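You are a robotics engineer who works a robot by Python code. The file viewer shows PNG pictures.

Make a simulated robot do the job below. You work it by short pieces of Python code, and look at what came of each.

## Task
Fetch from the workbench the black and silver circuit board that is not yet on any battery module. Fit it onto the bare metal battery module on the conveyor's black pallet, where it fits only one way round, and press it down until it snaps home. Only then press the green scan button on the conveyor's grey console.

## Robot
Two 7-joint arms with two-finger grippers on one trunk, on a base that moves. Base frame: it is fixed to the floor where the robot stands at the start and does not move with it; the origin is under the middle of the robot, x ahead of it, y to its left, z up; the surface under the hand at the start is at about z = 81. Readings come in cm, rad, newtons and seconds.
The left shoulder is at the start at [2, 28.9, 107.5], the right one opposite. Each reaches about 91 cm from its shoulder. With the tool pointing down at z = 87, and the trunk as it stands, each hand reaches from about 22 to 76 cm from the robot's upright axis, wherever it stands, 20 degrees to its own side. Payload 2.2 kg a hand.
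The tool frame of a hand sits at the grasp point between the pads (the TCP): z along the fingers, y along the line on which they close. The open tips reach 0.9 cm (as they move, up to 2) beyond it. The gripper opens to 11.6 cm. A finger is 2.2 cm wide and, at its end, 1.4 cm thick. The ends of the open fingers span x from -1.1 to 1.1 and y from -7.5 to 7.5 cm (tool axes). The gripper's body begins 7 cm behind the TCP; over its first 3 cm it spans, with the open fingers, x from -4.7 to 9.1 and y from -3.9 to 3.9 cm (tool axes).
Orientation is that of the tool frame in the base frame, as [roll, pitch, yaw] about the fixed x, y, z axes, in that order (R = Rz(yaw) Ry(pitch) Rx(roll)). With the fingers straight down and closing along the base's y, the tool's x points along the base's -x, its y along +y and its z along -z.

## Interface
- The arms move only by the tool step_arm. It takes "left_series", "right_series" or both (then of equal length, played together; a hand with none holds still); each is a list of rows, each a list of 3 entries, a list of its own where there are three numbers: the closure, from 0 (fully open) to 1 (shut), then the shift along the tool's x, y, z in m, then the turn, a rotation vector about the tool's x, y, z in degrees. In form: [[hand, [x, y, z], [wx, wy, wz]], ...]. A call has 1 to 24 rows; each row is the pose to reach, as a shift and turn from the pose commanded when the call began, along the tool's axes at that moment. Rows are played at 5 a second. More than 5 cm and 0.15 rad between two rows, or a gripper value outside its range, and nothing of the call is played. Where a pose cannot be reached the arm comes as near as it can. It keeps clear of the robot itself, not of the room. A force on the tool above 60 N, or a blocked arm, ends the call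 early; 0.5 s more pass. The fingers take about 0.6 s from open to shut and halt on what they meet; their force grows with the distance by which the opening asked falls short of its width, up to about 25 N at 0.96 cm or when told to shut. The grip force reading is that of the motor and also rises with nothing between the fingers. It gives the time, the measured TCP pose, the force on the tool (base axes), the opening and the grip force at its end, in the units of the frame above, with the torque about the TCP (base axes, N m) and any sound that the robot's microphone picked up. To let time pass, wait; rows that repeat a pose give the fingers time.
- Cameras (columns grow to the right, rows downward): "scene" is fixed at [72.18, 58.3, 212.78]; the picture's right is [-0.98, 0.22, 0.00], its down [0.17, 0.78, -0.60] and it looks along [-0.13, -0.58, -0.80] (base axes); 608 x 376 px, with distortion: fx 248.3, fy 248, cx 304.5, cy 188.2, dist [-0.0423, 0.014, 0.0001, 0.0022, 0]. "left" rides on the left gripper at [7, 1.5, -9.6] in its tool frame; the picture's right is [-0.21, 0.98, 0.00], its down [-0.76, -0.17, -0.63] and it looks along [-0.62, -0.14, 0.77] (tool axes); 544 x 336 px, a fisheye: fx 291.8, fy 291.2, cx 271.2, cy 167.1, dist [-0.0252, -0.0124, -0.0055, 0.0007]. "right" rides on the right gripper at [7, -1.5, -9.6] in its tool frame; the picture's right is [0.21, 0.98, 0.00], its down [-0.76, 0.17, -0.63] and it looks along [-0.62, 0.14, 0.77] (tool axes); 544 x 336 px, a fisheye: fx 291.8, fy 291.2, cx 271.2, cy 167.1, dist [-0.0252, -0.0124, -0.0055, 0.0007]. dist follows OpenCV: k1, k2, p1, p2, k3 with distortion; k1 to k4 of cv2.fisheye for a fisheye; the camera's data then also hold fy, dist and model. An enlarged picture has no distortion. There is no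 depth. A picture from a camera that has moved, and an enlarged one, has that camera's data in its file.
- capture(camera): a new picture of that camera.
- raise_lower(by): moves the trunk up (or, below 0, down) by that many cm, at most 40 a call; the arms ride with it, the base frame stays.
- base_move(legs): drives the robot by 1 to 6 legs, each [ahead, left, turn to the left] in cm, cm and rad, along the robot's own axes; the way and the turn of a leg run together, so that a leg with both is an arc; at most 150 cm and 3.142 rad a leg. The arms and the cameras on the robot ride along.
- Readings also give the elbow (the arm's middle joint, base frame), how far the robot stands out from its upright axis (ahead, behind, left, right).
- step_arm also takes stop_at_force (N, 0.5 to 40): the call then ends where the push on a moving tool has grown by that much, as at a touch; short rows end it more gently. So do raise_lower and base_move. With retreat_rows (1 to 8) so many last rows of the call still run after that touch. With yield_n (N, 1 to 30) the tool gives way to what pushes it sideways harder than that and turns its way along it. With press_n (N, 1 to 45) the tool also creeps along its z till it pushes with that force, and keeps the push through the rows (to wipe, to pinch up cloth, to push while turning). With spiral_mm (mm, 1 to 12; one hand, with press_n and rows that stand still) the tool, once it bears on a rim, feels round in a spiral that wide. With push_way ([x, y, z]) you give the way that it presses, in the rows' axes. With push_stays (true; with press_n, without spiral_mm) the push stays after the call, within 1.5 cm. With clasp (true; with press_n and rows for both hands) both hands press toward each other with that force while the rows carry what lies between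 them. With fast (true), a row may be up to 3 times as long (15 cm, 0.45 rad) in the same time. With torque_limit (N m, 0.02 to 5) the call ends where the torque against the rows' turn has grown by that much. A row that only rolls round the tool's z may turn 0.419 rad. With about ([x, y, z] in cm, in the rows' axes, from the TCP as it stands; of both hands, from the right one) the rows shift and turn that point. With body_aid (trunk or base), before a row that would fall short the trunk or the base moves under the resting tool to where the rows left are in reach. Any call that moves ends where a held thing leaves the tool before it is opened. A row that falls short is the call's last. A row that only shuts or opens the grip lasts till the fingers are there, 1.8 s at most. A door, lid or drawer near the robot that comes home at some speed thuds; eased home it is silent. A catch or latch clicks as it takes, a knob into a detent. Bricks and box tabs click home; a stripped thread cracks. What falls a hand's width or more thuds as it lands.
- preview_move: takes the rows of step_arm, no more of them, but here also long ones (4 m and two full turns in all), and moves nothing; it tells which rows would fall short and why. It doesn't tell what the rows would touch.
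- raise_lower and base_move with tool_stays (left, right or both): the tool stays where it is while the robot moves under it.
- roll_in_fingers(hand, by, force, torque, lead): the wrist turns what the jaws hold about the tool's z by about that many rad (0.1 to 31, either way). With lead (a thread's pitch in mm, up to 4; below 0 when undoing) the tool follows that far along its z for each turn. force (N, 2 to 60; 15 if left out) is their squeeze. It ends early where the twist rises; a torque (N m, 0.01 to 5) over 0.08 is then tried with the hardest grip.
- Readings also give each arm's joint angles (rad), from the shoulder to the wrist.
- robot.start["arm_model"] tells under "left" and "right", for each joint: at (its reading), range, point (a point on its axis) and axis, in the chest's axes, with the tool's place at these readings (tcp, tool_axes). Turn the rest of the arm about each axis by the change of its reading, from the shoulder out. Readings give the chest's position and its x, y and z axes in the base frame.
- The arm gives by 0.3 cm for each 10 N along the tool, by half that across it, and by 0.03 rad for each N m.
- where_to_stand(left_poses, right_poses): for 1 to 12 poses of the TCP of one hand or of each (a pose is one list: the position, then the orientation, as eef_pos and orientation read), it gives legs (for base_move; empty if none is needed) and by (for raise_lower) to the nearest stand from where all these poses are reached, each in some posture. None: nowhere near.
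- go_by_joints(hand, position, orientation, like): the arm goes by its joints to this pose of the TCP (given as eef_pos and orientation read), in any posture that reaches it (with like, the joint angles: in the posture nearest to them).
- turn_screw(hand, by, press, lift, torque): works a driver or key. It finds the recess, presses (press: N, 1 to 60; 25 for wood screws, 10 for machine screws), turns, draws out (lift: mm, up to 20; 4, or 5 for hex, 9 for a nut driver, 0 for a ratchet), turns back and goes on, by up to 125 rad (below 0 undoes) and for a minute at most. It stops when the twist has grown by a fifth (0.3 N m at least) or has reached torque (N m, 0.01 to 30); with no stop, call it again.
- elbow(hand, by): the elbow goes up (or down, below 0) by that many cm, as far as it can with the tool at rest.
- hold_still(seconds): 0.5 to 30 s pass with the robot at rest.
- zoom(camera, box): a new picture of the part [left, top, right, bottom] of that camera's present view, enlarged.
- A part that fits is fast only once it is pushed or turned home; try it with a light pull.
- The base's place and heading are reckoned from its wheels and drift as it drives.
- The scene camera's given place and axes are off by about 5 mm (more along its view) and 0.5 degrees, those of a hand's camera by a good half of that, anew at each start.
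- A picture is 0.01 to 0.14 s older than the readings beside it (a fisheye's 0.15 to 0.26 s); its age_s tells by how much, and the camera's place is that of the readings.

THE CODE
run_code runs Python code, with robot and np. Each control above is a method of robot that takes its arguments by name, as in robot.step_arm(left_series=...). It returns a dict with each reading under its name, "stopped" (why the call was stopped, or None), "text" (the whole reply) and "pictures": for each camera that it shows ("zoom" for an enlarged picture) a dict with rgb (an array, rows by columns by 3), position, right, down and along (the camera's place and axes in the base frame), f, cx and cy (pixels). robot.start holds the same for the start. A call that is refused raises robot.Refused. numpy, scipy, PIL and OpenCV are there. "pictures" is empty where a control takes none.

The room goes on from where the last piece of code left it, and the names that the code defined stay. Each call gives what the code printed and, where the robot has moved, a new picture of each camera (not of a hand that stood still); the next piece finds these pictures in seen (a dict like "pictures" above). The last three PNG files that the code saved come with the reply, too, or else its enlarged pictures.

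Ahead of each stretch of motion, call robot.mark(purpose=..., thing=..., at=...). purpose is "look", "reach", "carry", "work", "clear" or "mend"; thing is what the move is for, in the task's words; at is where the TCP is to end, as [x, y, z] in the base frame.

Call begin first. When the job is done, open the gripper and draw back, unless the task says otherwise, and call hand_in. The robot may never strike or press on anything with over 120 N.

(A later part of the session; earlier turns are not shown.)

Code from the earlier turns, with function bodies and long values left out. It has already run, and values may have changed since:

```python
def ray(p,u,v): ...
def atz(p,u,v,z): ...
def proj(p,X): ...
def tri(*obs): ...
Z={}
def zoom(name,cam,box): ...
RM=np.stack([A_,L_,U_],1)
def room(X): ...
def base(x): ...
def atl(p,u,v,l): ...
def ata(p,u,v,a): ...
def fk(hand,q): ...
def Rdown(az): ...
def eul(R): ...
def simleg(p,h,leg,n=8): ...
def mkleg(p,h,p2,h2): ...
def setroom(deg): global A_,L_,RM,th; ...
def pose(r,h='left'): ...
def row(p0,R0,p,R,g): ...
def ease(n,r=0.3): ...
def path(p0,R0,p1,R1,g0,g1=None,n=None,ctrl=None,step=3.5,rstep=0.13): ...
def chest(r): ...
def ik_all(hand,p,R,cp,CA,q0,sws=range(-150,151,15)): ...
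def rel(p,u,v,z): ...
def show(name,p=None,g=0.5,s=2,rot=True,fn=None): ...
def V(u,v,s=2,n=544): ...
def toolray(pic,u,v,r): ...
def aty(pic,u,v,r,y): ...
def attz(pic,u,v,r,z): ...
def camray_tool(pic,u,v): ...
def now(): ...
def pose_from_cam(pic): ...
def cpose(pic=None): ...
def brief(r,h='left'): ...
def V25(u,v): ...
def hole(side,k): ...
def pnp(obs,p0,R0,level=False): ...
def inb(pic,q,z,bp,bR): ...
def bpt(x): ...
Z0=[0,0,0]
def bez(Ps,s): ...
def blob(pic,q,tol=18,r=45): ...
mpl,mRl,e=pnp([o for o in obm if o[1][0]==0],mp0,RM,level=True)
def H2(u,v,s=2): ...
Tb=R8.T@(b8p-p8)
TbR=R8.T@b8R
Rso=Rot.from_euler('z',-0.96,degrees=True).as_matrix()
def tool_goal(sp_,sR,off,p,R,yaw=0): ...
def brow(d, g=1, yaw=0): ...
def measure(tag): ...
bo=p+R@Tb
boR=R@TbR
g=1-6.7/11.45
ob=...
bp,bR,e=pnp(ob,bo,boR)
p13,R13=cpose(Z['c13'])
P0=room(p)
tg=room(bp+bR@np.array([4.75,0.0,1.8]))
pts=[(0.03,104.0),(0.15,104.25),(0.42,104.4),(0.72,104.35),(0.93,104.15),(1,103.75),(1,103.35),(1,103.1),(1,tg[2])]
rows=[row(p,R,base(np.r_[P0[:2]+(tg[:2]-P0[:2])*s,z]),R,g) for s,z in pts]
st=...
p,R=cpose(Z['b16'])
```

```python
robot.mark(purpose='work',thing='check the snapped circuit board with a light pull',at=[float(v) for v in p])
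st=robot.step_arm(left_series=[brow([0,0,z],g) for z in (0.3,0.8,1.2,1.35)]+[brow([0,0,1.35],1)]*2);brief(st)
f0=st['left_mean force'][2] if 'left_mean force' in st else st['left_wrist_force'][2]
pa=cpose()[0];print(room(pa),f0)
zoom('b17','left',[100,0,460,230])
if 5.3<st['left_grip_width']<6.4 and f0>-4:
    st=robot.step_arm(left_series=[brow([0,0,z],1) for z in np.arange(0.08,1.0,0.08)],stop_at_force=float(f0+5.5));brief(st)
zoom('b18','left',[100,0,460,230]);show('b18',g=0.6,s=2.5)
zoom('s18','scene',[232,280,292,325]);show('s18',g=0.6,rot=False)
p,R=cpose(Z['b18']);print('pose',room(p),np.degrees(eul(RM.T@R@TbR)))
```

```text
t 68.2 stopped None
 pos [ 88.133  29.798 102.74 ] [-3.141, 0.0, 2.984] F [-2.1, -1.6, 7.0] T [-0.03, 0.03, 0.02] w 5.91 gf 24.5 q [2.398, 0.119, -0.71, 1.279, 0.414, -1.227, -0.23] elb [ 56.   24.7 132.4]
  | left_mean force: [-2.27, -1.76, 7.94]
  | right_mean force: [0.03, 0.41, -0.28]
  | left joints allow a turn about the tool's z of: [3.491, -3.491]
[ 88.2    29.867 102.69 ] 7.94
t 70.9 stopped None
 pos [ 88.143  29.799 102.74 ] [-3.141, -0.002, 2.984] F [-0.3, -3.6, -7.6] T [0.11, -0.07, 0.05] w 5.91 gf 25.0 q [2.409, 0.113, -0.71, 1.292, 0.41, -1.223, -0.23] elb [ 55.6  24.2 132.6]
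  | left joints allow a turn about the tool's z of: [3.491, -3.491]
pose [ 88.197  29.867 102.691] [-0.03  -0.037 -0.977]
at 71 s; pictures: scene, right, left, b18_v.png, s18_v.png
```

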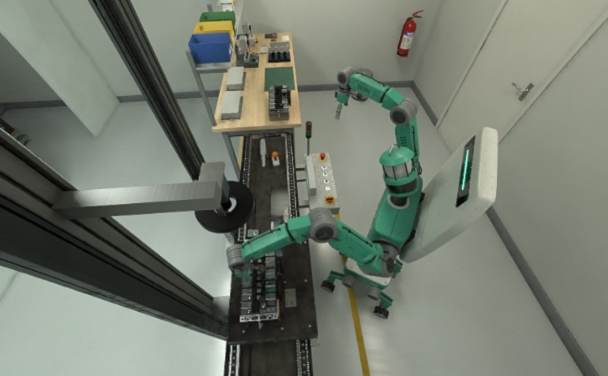

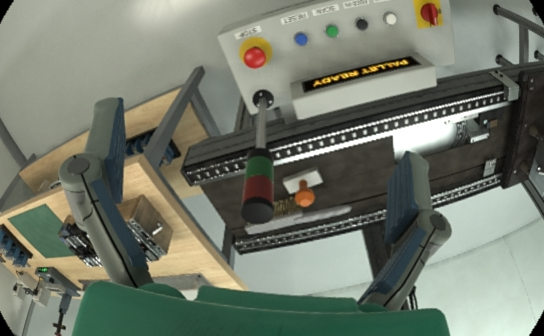

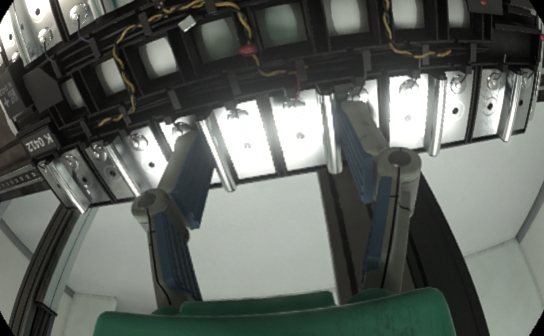

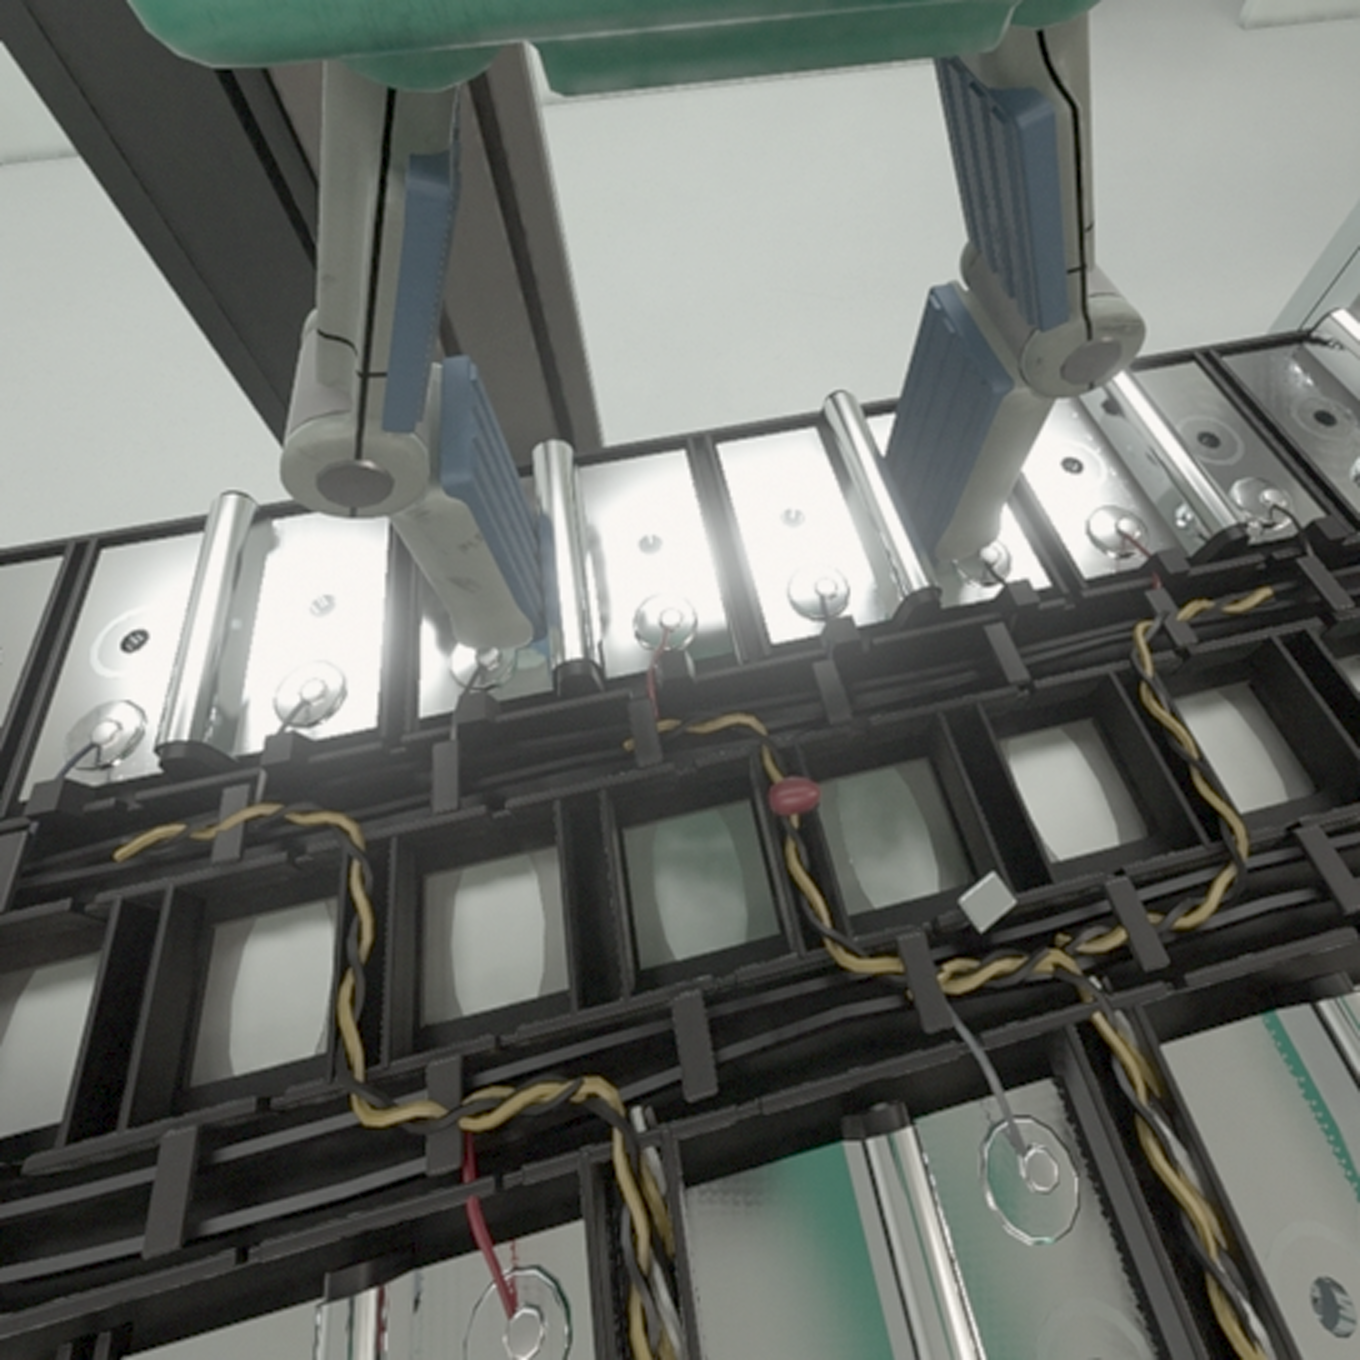

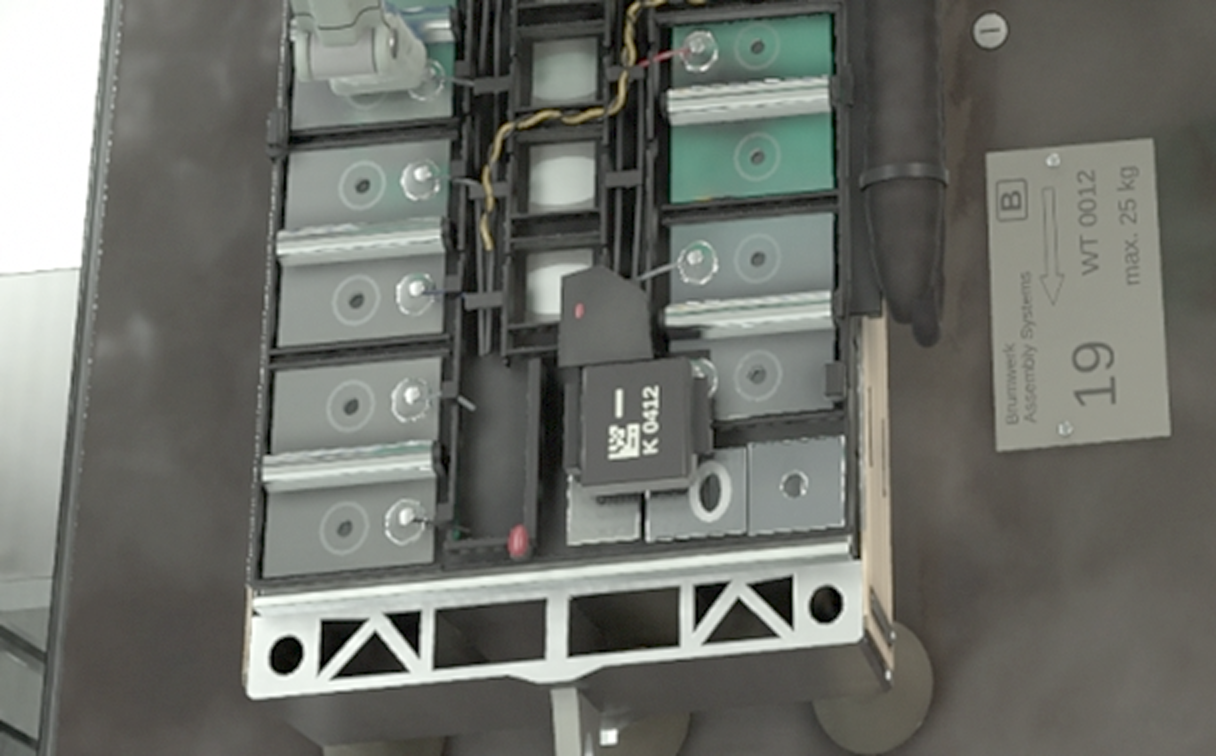

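```python
ob=[(Z['b18'],hole(s,k),V25(*q)) for s,k,q in [('f',10,(134,641)),('f',9,(322,605)),('f',7,(650,544)),('f',6,(792,518)),('f',4,(1071,465)),('f',3,(1208,440)),('f',2,(1324,418)),('n',5,(1331,1305))]]
bp2,bR2,e=pnp(ob,bp,bR);print(room(bp2),np.degrees(eul(RM.T@bR2)),e)
print('corner z',[round((bp2+bR2@np.array([a,l,0]))[2],2) for a in(-7.5,7.5) for l in(-16,16)])
zoom('k1','right',[215,0,460,130]);show('k1',g=0.9)
zoom('k2','right',[285,5,380,65]);show('k2',g=0.9)
zoom('k3','scene',[290,60,420,230]);show('k3',g=0.9,s=1.5,rot=False)
```

```text
[ 83.532  29.951 100.96 ] [-0.161  0.242 -1.161] 0.22078867734807808
corner z [np.float64(101.04), np.float64(100.95), np.float64(100.97), np.float64(100.88)]
at 71 s; pictures: k1_v.png, k2_v.png, k3_v.png
```

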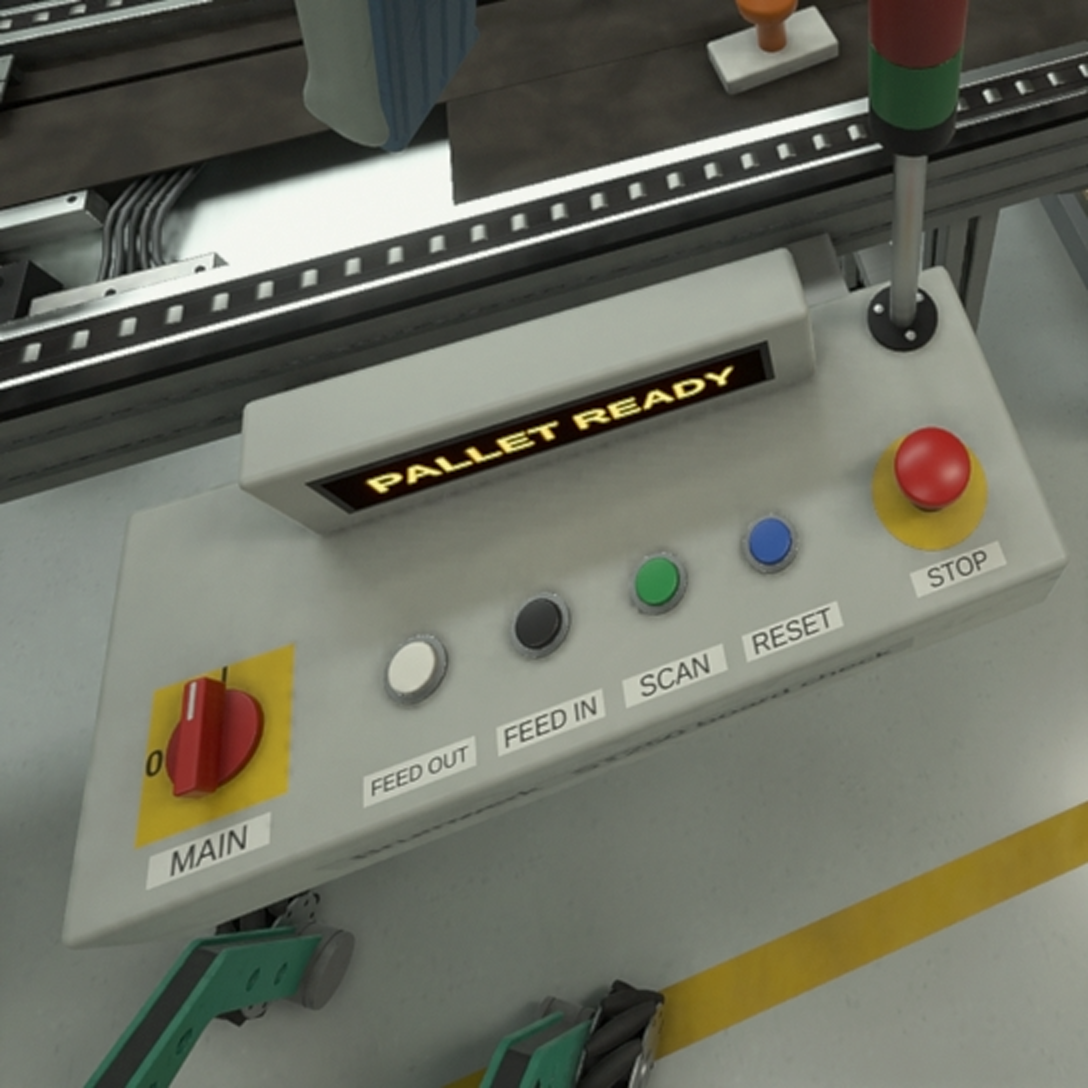

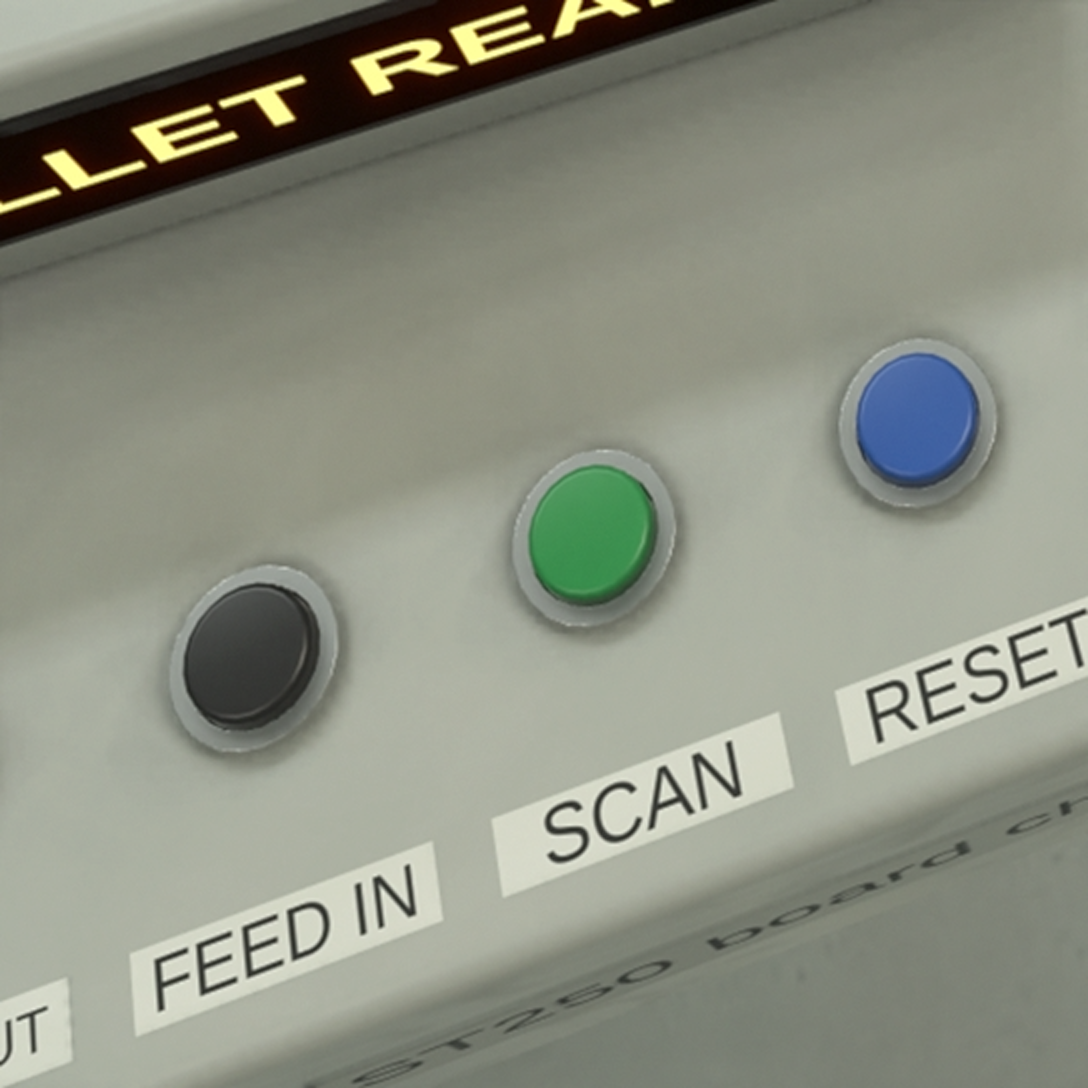

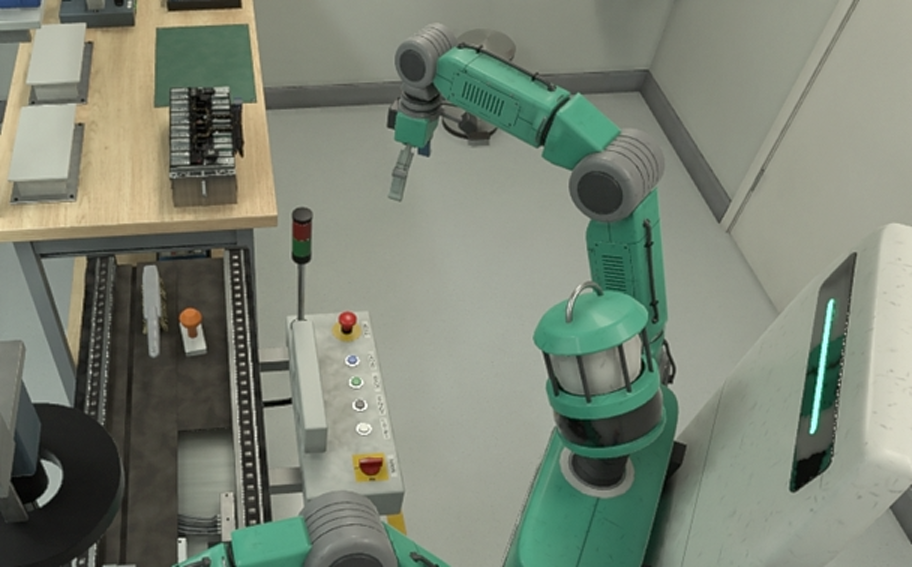

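```python
def s2o(pic):
    q=dict(pic);o_s=mpl+[0,0,0.55];o_o=bp2
    q['position']=o_o+Rso@(pic['position']-o_s)
    for k in('right','down','along'): q[k]=Rso@pic[k]
    return q
C1=s2o(Z['cons1'])
pts={}
for nm,a,b in [('green',(304,128),(657,579)),('blue',(298,93),(770,539)),('black',(311,166),(537,622)),('white',(317,205),(412,667)),('stop',(291,25),(932,464)),('disp +l front',(256,207),(242,487)),('disp -l front',(235,32),(806,308)),('front +l',(381,307),(66,943)),('front -l',(326,15),(1064,560)),('back +l',(221,315),(133,516)),('back -l',(191,22),(943,268))]:
    X,e=tri((C1,*a),(Z['k1'],*V(*b)));pts[nm]=X;print(nm,room(X),round(e[0],2))
pr,Rr=pose(st,'right');print(room(pr),room(st['chest position']))
Q=np.array([pts[k] for k in('front +l','front -l','back +l','back -l')]);nrm=np.linalg.svd(Q-Q.mean(0))[2][2];nrm*=np.sign(nrm[2]);print('normal',room(nrm))
d=np.linalg.norm(pts['green']-Z['k2']['position']);print('button dia',130/2/Z['k2']['f']*d,'ring',170/2/Z['k2']['f']*d)
```

```text
green [ 41.604 -40.316  81.898] 0.42
blue [ 41.493 -46.302  81.791] 0.4
black [ 41.68  -34.235  81.857] 0.38
white [ 41.826 -28.239  81.804] 0.43
stop [ 41.287 -55.303  85.007] 0.41
disp +l front [ 50.241 -23.491  88.888] 0.36
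disp -l front [ 49.611 -51.175  89.074] 0.04
front +l [ 36.5   -13.582  81.031] 0.53
front -l [ 35.444 -60.657  80.933] 0.39
back +l [ 54.864 -14.133  81.047] 0.73
back -l [ 53.885 -61.43   80.515] 0.45
[ 33.529 -49.41  125.74 ] [ 13.853   9.516 107.23 ]
normal [ 0.011 -0.007  1.   ]
button dia 2.6707594052531314 ring 3.4925315299464033
at 71 s; pictures: none, as the robot has not moved
```

```python
n=19
Lr=[brow([0,0,-0.4],1),brow([0,0,-0.4],g)]
for s in ease(n):
    d=bez([[0,0,-0.4],[0,0,9],[-6,0,15],[-20,-3,15]],s)
    Lr.append(brow(d,float(g*np.clip(1-(d[2]-2.5)/8,0,1))))
hov=pts['green']+[0,0,6.0]
Rr_rows=[[0,Z0,Z0]]*2+path(pr,Rr,hov,Rr,0,1,ctrl=hov+[0,0,17],n=n)
for i,rw in enumerate(Rr_rows): rw[0]=float(min(1,rw[0]*1.6))
pv=robot.preview_move(left_series=Lr,right_series=Rr_rows);print(pv['text'])
print(robot.preview_move(right_series=Rr_rows+[row(pr,Rr,hov-[0,0,6],Rr,1)])['text'])
if pv['text'].startswith('every row'):
    robot.mark(purpose='clear',thing='circuit board, now snapped home',at=[float(v) for v in p+base([-20,-3,15.5])])
    st=robot.step_arm(left_series=Lr[:2]);brief(st)
    robot.mark(purpose='reach',thing='green scan button',at=[float(v) for v in hov])
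    Lr2=[[rw[0],[float(v) for v in np.array(rw[1])-np.array(Lr[1][1])],rw[2]] for rw in Lr[2:]]
    st=robot.step_arm(left_series=Lr2,right_series=Rr_rows[2:]);brief(st);brief(st,'right')
    zoom('k4','right',[130,20,430,260]);show('k4',g=0.9)
    zoom('s19','scene',[215,230,310,328]);show('s19',g=0.6,rot=False)
    zoom('s19b','scene',[232,280,292,325]);show('s19b',g=0.6,rot=False)
```

```text
every row is in reach
every row is in reach
t 71.8 stopped None
 pos [ 88.272  29.968 102.59 ] [-3.141, -0.004, 2.988] F [0.6, 0.6, 0.6] T [0.01, -0.01, -0.04] w 6.64 gf 0.0 q [2.402, 0.119, -0.71, 1.283, 0.408, -1.227, -0.229] elb [ 55.5  24.6 132.4]
  | left joints allow a turn about the tool's z of: [3.491, -3.491]
t 76.6 stopped None
 pos [ 68.303  27.273 118.28 ] [-3.139, -0.002, 2.988] F [0.3, -0.4, 0.2] T [0.0, -0.01, -0.02] w 11.3 gf 0.0 q [2.915, -0.279, -0.759, 1.759, 0.367, -1.417, -0.25] elb [ 34.9  20.9 141.7]
  | left joints allow a turn about the tool's z of: [2.793, -0.524]
  | right joints allow a turn about the tool's z of: [0.873, -3.84]
t 76.6 stopped None
 pos [ 41.531 -40.422  87.98 ] [3.139, 0.0, 2.445] F [-0.8, 0.4, -0.8] T [0.02, 0.0, -0.03] w 0.0 gf 20.4 q [2.459, -0.12, -0.066, 1.806, 0.223, -0.661, -0.15] elb [ 23.1 -26.  133.6]
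  | left joints allow a turn about the tool's z of: [2.793, -0.524]
  | right joints allow a turn about the tool's z of: [0.873, -3.84]
at 77 s; pictures: scene, right, left, k4_v.png, s19_v.png, s19b_v.png
```

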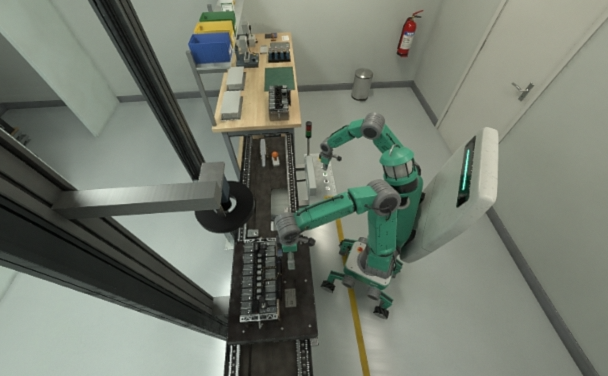

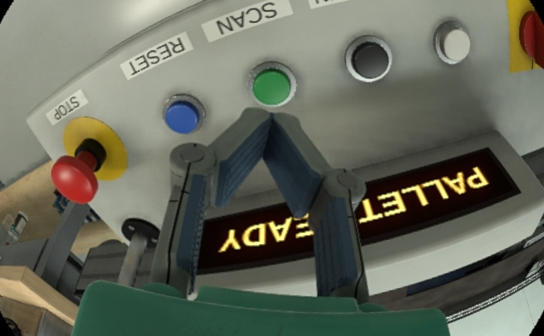

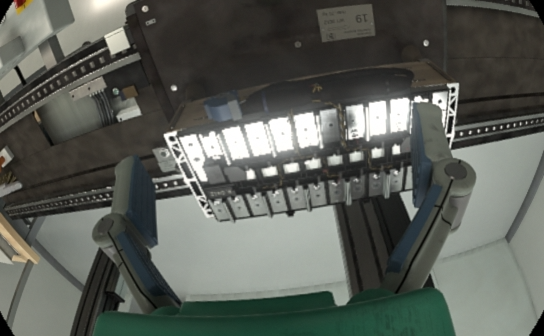

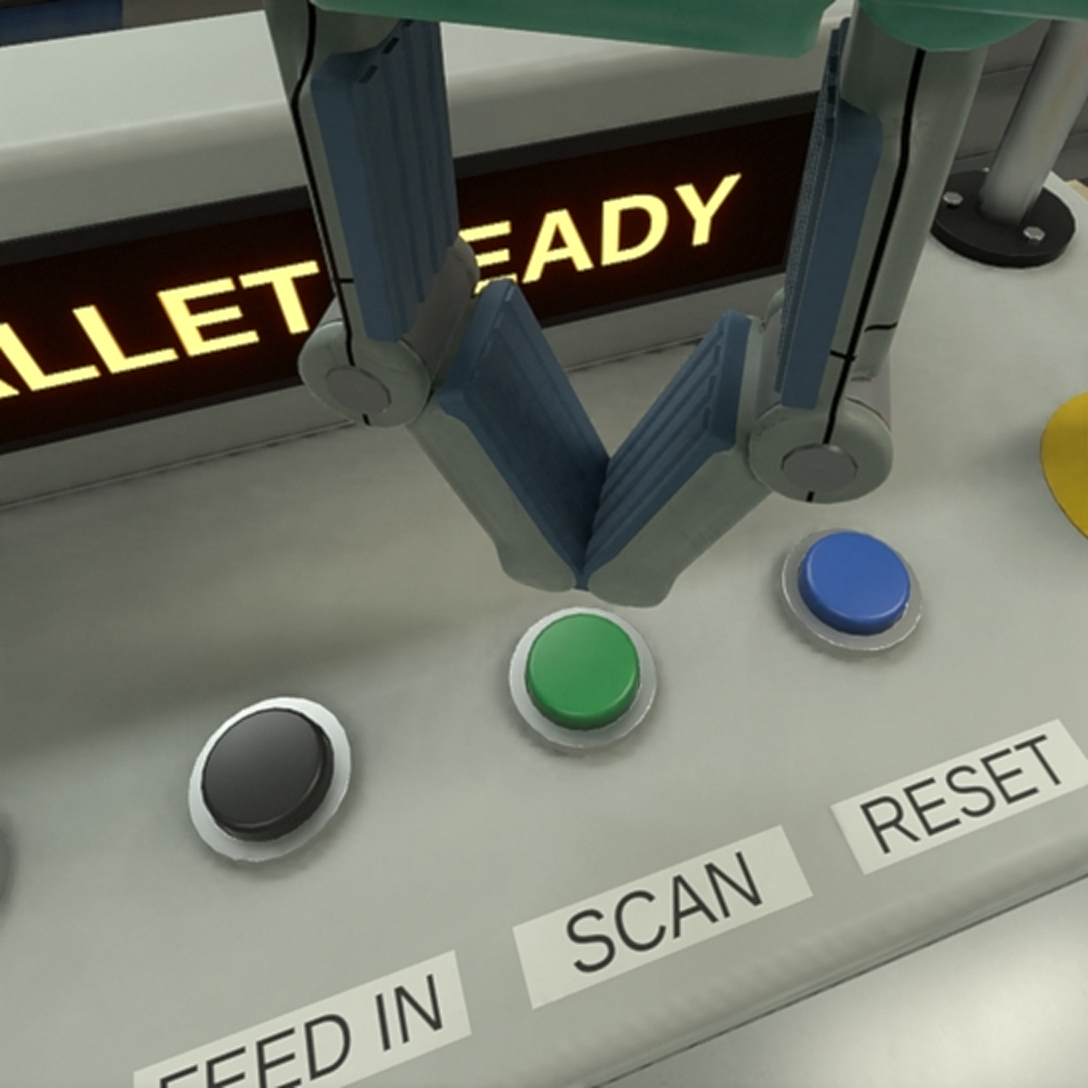

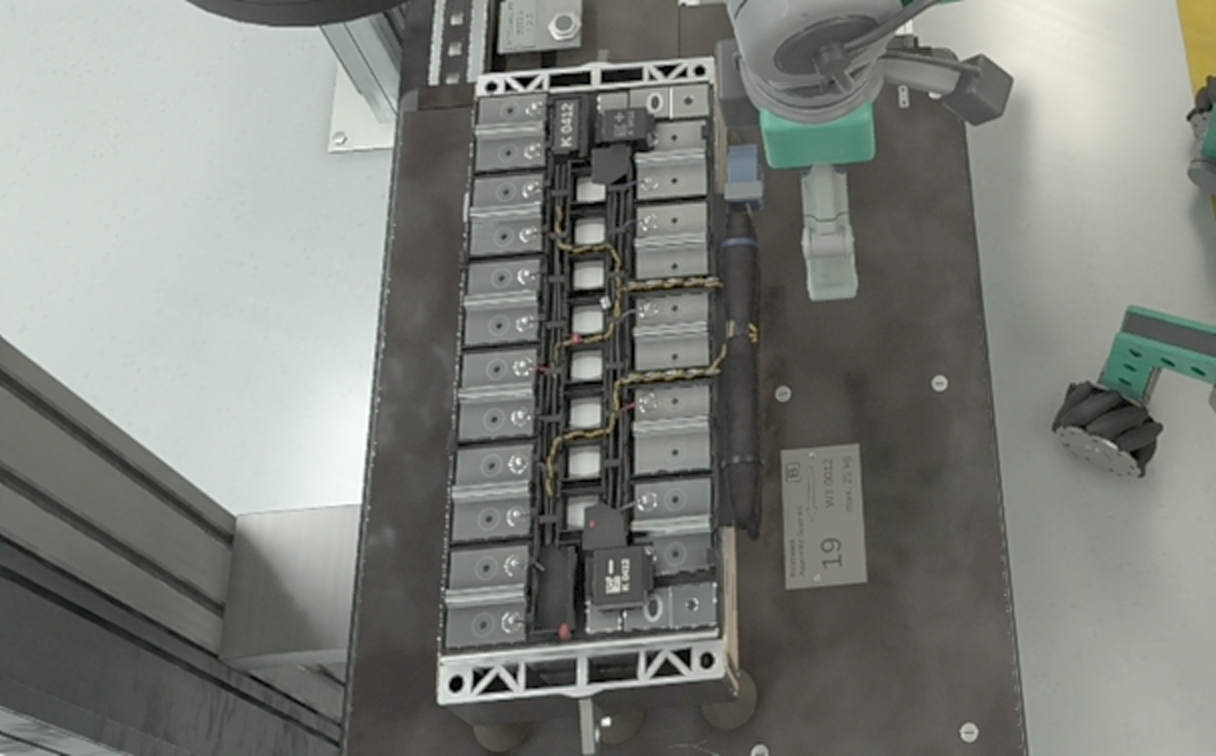

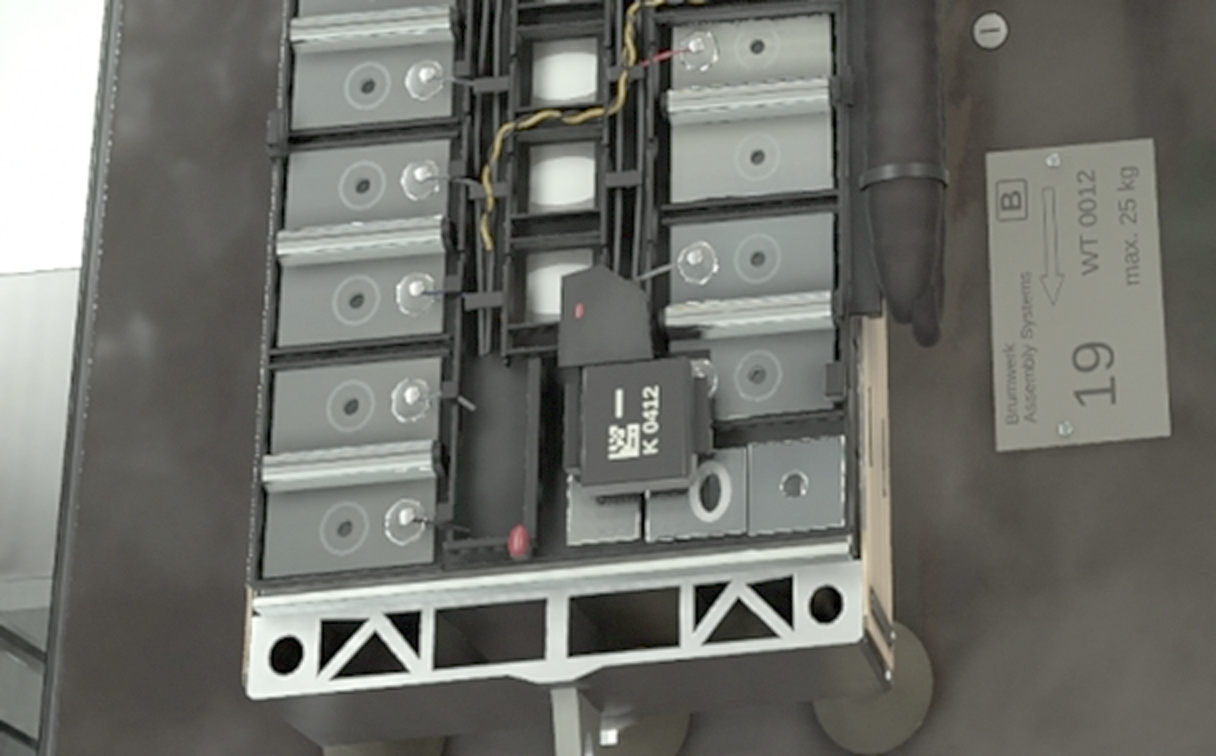

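```python
pr,Rr=pose(st,'right')
for nm,a,b in [('green',(591,531),(583,665)),('blue',(917,415),(856,574)),('black',(247,652),(264,767))]:
    X,e=tri((Z['k2'],*V(*a)),(Z['k4'],*V(*b)));pts[nm]=X;print(nm,room(X),round(e[0],2),'in tool',Rr.T@(X-pr))
for z in (1.3,1.6,1.9): print(z,attz(Z['k4'],*V(581,590),dict(left_eef_pos=st['right_eef_pos'],left_orientation=st['right_orientation']),z),attz(Z['k4'],*V(609,460),dict(left_eef_pos=st['right_eef_pos'],left_orientation=st['right_orientation']),z))
zoom('b20','left',[150,50,470,240]);show('b20',g=0.7,s=2.5)
```

```text
green [ 40.951 -40.212  82.865] 0.03 in tool [ 0.603 -0.145  5.115]
blue [ 40.972 -46.095  82.558] 0.07 in tool [-2.56  -5.108  5.409]
black [ 40.937 -34.499  83.283] 0.09 in tool [3.668 4.676 4.709]
1.3 [ 1.126 -0.207  1.3  ] [-1.278 -0.139  1.3  ]
1.6 [ 0.966 -0.171  1.6  ] [-1.504 -0.101  1.6  ]
1.9 [ 0.806 -0.136  1.9  ] [-1.73  -0.064  1.9  ]
at 77 s; pictures: b20_v.png
```

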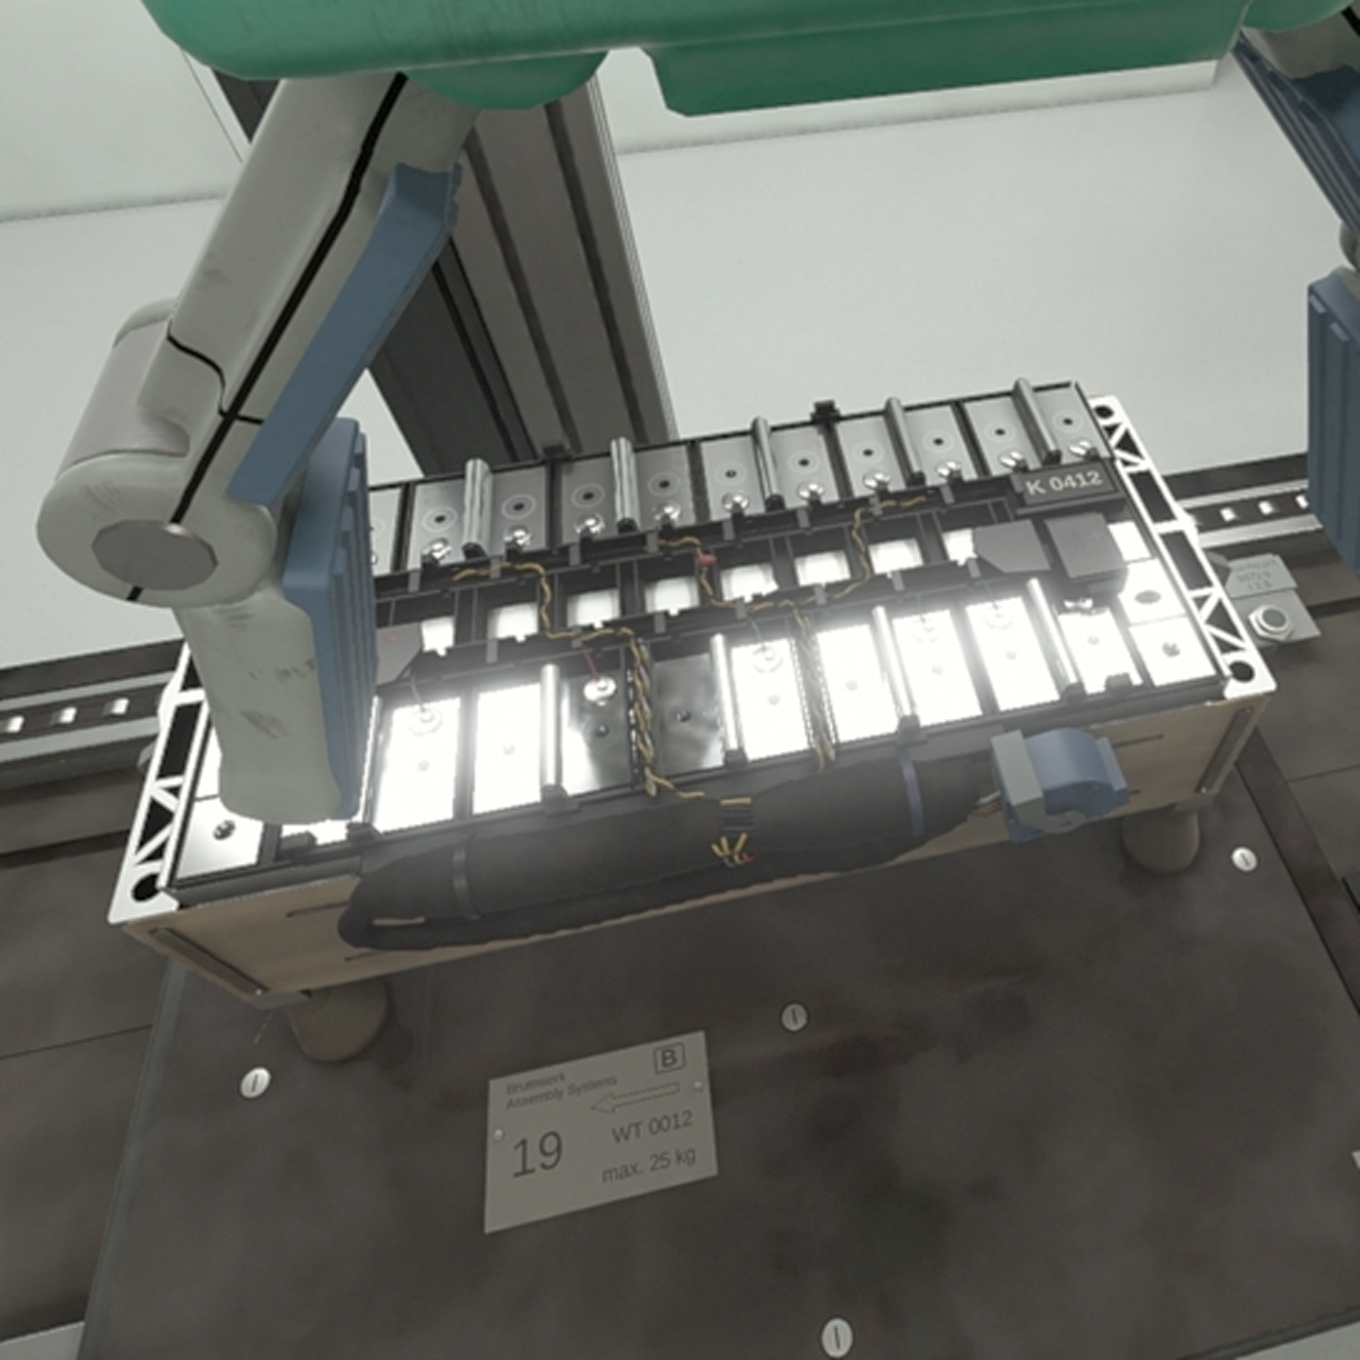

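```python
qs=[V(264,767),V(583,665),V(856,574)]
cz=Z['k4']['position'][2];X=[atz(Z['k4'],*q,82) for q in qs];sp=np.linalg.norm(X[0]-X[2])/2
zb=cz-(cz-82)*6.02/sp;X=[atz(Z['k4'],*q,zb) for q in qs];print(zb,np.linalg.norm(X[0]-X[1]),np.linalg.norm(X[2]-X[1]))
t=Rr.T@(X[1]-pr);print('button in tool',t)
dx,dy=t[0]+0.1,t[1]+0.17;zc=t[2]-1.45
assert abs(dx)<0.9 and abs(dy)<0.9 and 3.5<zc<5.6
zs=list(np.linspace(0,zc-0.6,10)[1:])+list(np.arange(zc-0.4,zc+1.45,0.18))
fr=np.minimum(1,np.arange(1,40)/5)
rows=[[1,[float(dx*f/100),float(dy*f/100),float(z/100)],Z0] for z,f in zip(zs,fr)]
rows+=[[1,[float(dx/100),float(dy/100),float((zs[-1]-d)/100)],Z0] for d in (0,0.8,2.5,4.5)]
print(len(rows))
robot.mark(purpose='work',thing='press the green scan button',at=[float(v) for v in X[1]+[0,0,1.1]])
st=robot.step_arm(right_series=rows,stop_at_force=11,retreat_rows=4);brief(st,'right')
zoom('k5','right',[130,20,544,300]);show('k5',g=0.9)
zoom('k6','scene',[180,110,360,330]);show('k6',g=0.9,s=1.5,rot=False)
```

```text
82.09047312079079 6.017263870161312 6.022982725619793
button in tool [ 0.254 -0.051  5.889]
24
t 81.9 stopped None
 pos [ 41.229 -40.2    87.94 ] [3.141, 0.0, 2.445] F [-0.5, -0.3, -0.6] T [-0.01, 0.0, 0.0] w 0.0 gf 20.2 q [2.466, -0.115, -0.061, 1.824, 0.215, -0.651, -0.145] elb [ 22.9 -25.6 133.6]
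  | right joints allow a turn about the tool's z of: [0.873, -3.84]
  | a touch in row 18; it went on from row 21
  | heard: click
at 82 s; pictures: scene, k5_v.png, k6_v.png
```

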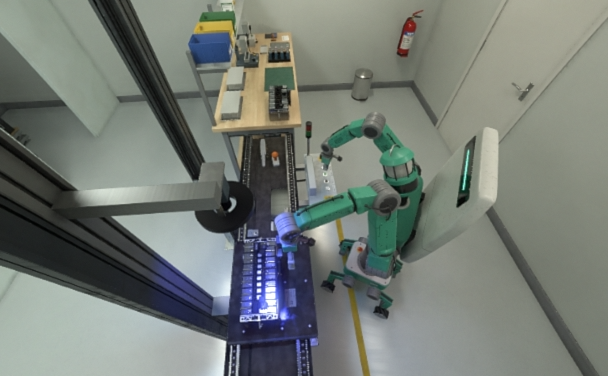

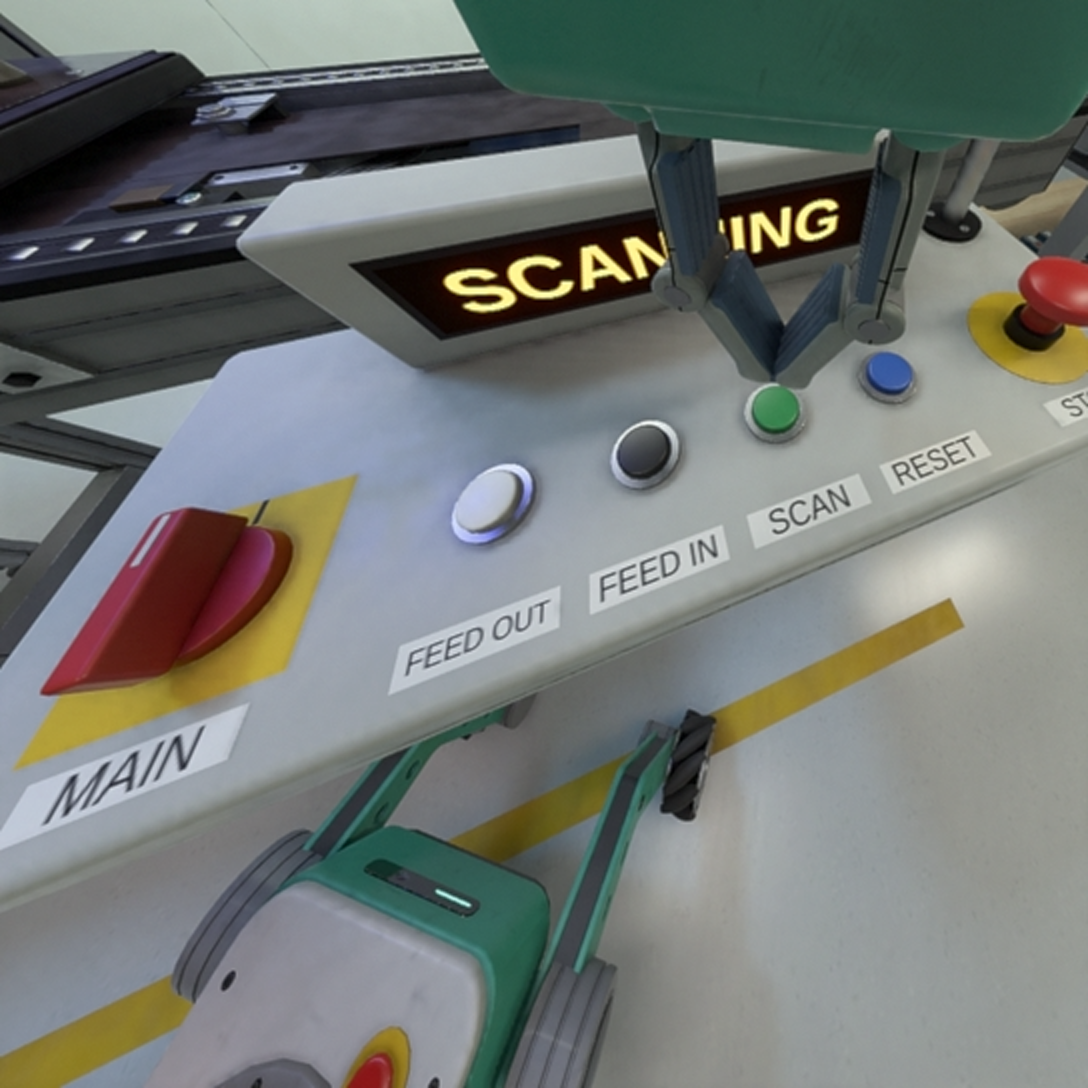

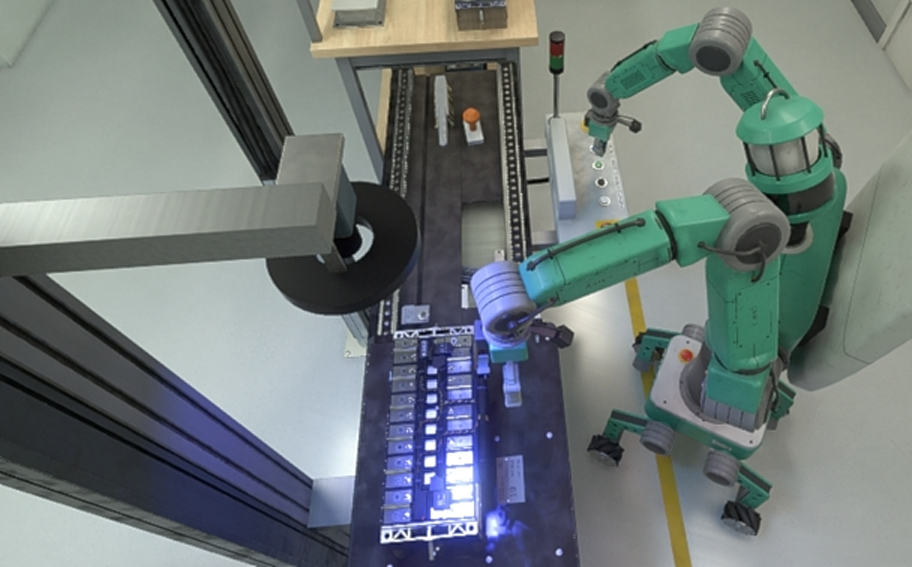

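```python
pr,Rr=pose(st,'right');end=pr+base([-3,-2,17])
rows=path(pr,Rr,end,Rr,1,0,n=10);rows+=[rows[-1]]
pv=robot.preview_move(right_series=rows);print(pv['text'])
if pv['text'].startswith('every row'):
    robot.mark(purpose='clear',thing='green scan button',at=[float(v) for v in end])
    st=robot.step_arm(right_series=rows);brief(st,'right')
zoom('k7','right',[130,0,500,260]);show('k7',g=0.9,s=1.5)
zoom('k8','scene',[180,20,360,330]);show('k8',g=0.9,s=2,rot=False)
```

```text
every row is in reach
t 84.3 stopped None
 pos [ 38.281 -42.077 104.79 ] [-3.14, -0.002, 2.446] F [0.5, -0.4, -0.5] T [-0.01, 0.02, 0.01] w 11.42 gf 0.2 q [2.772, -0.082, -0.124, 1.745, 0.14, -1.037, -0.154] elb [ 14.6 -22.3 140. ]
  | right joints allow a turn about the tool's z of: [1.047, -3.665]
at 84 s; pictures: scene, right, k7_v.png, k8_v.png
```

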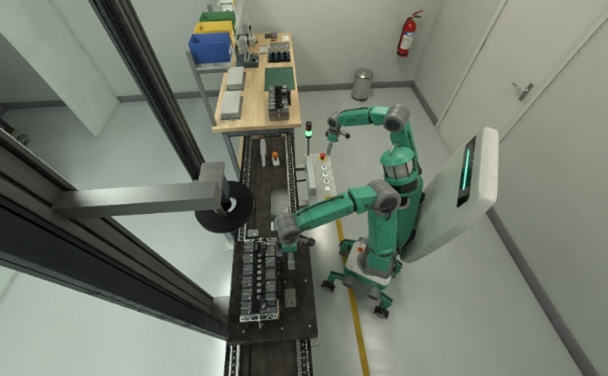

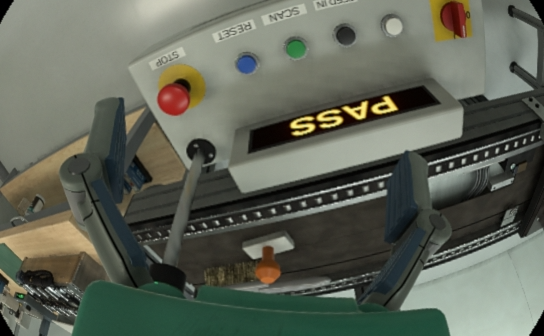

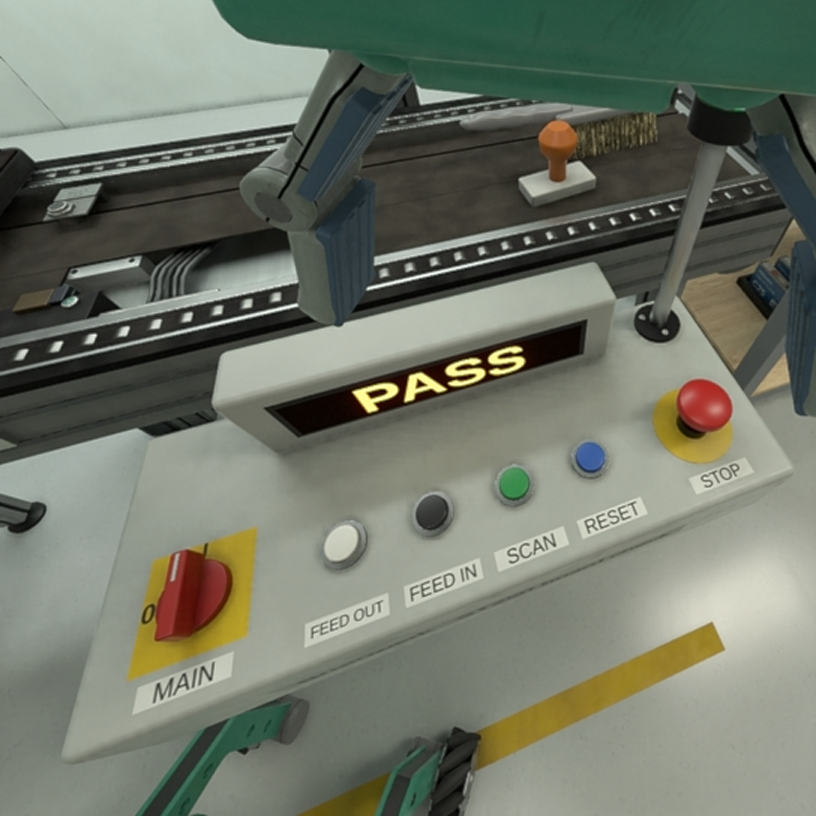

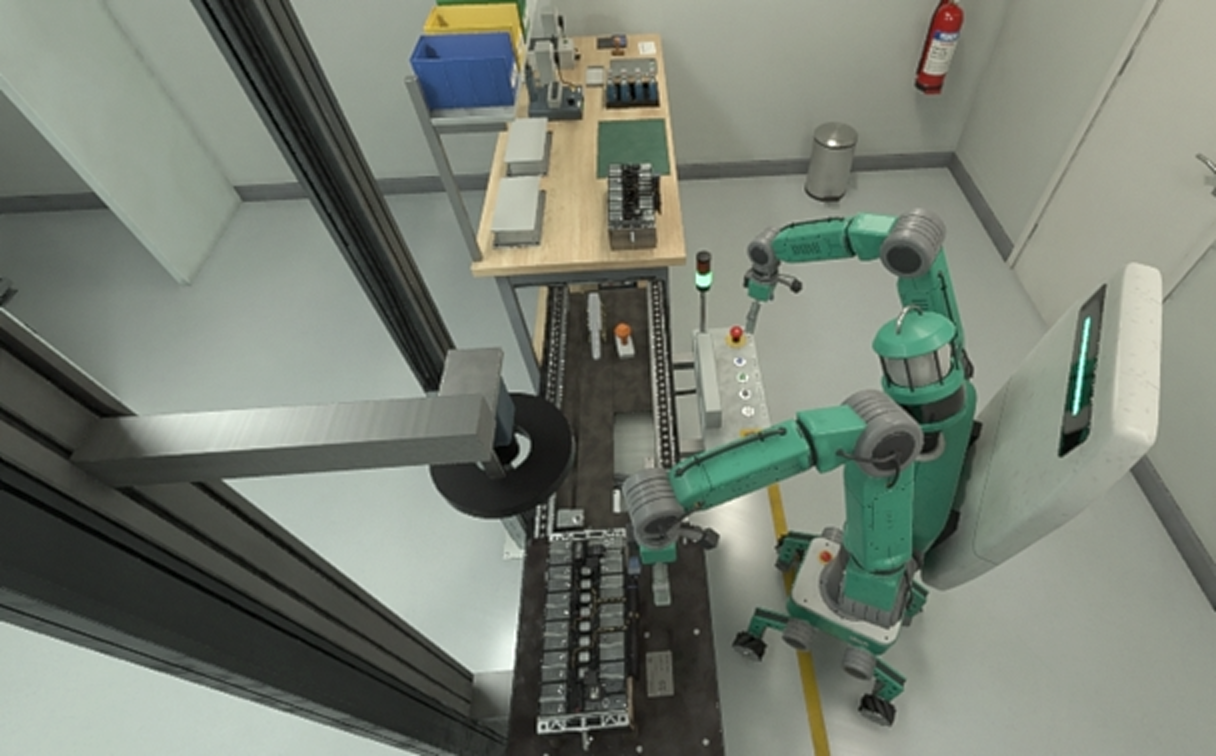

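Request:
hand_in()

```text
Handed in.
```

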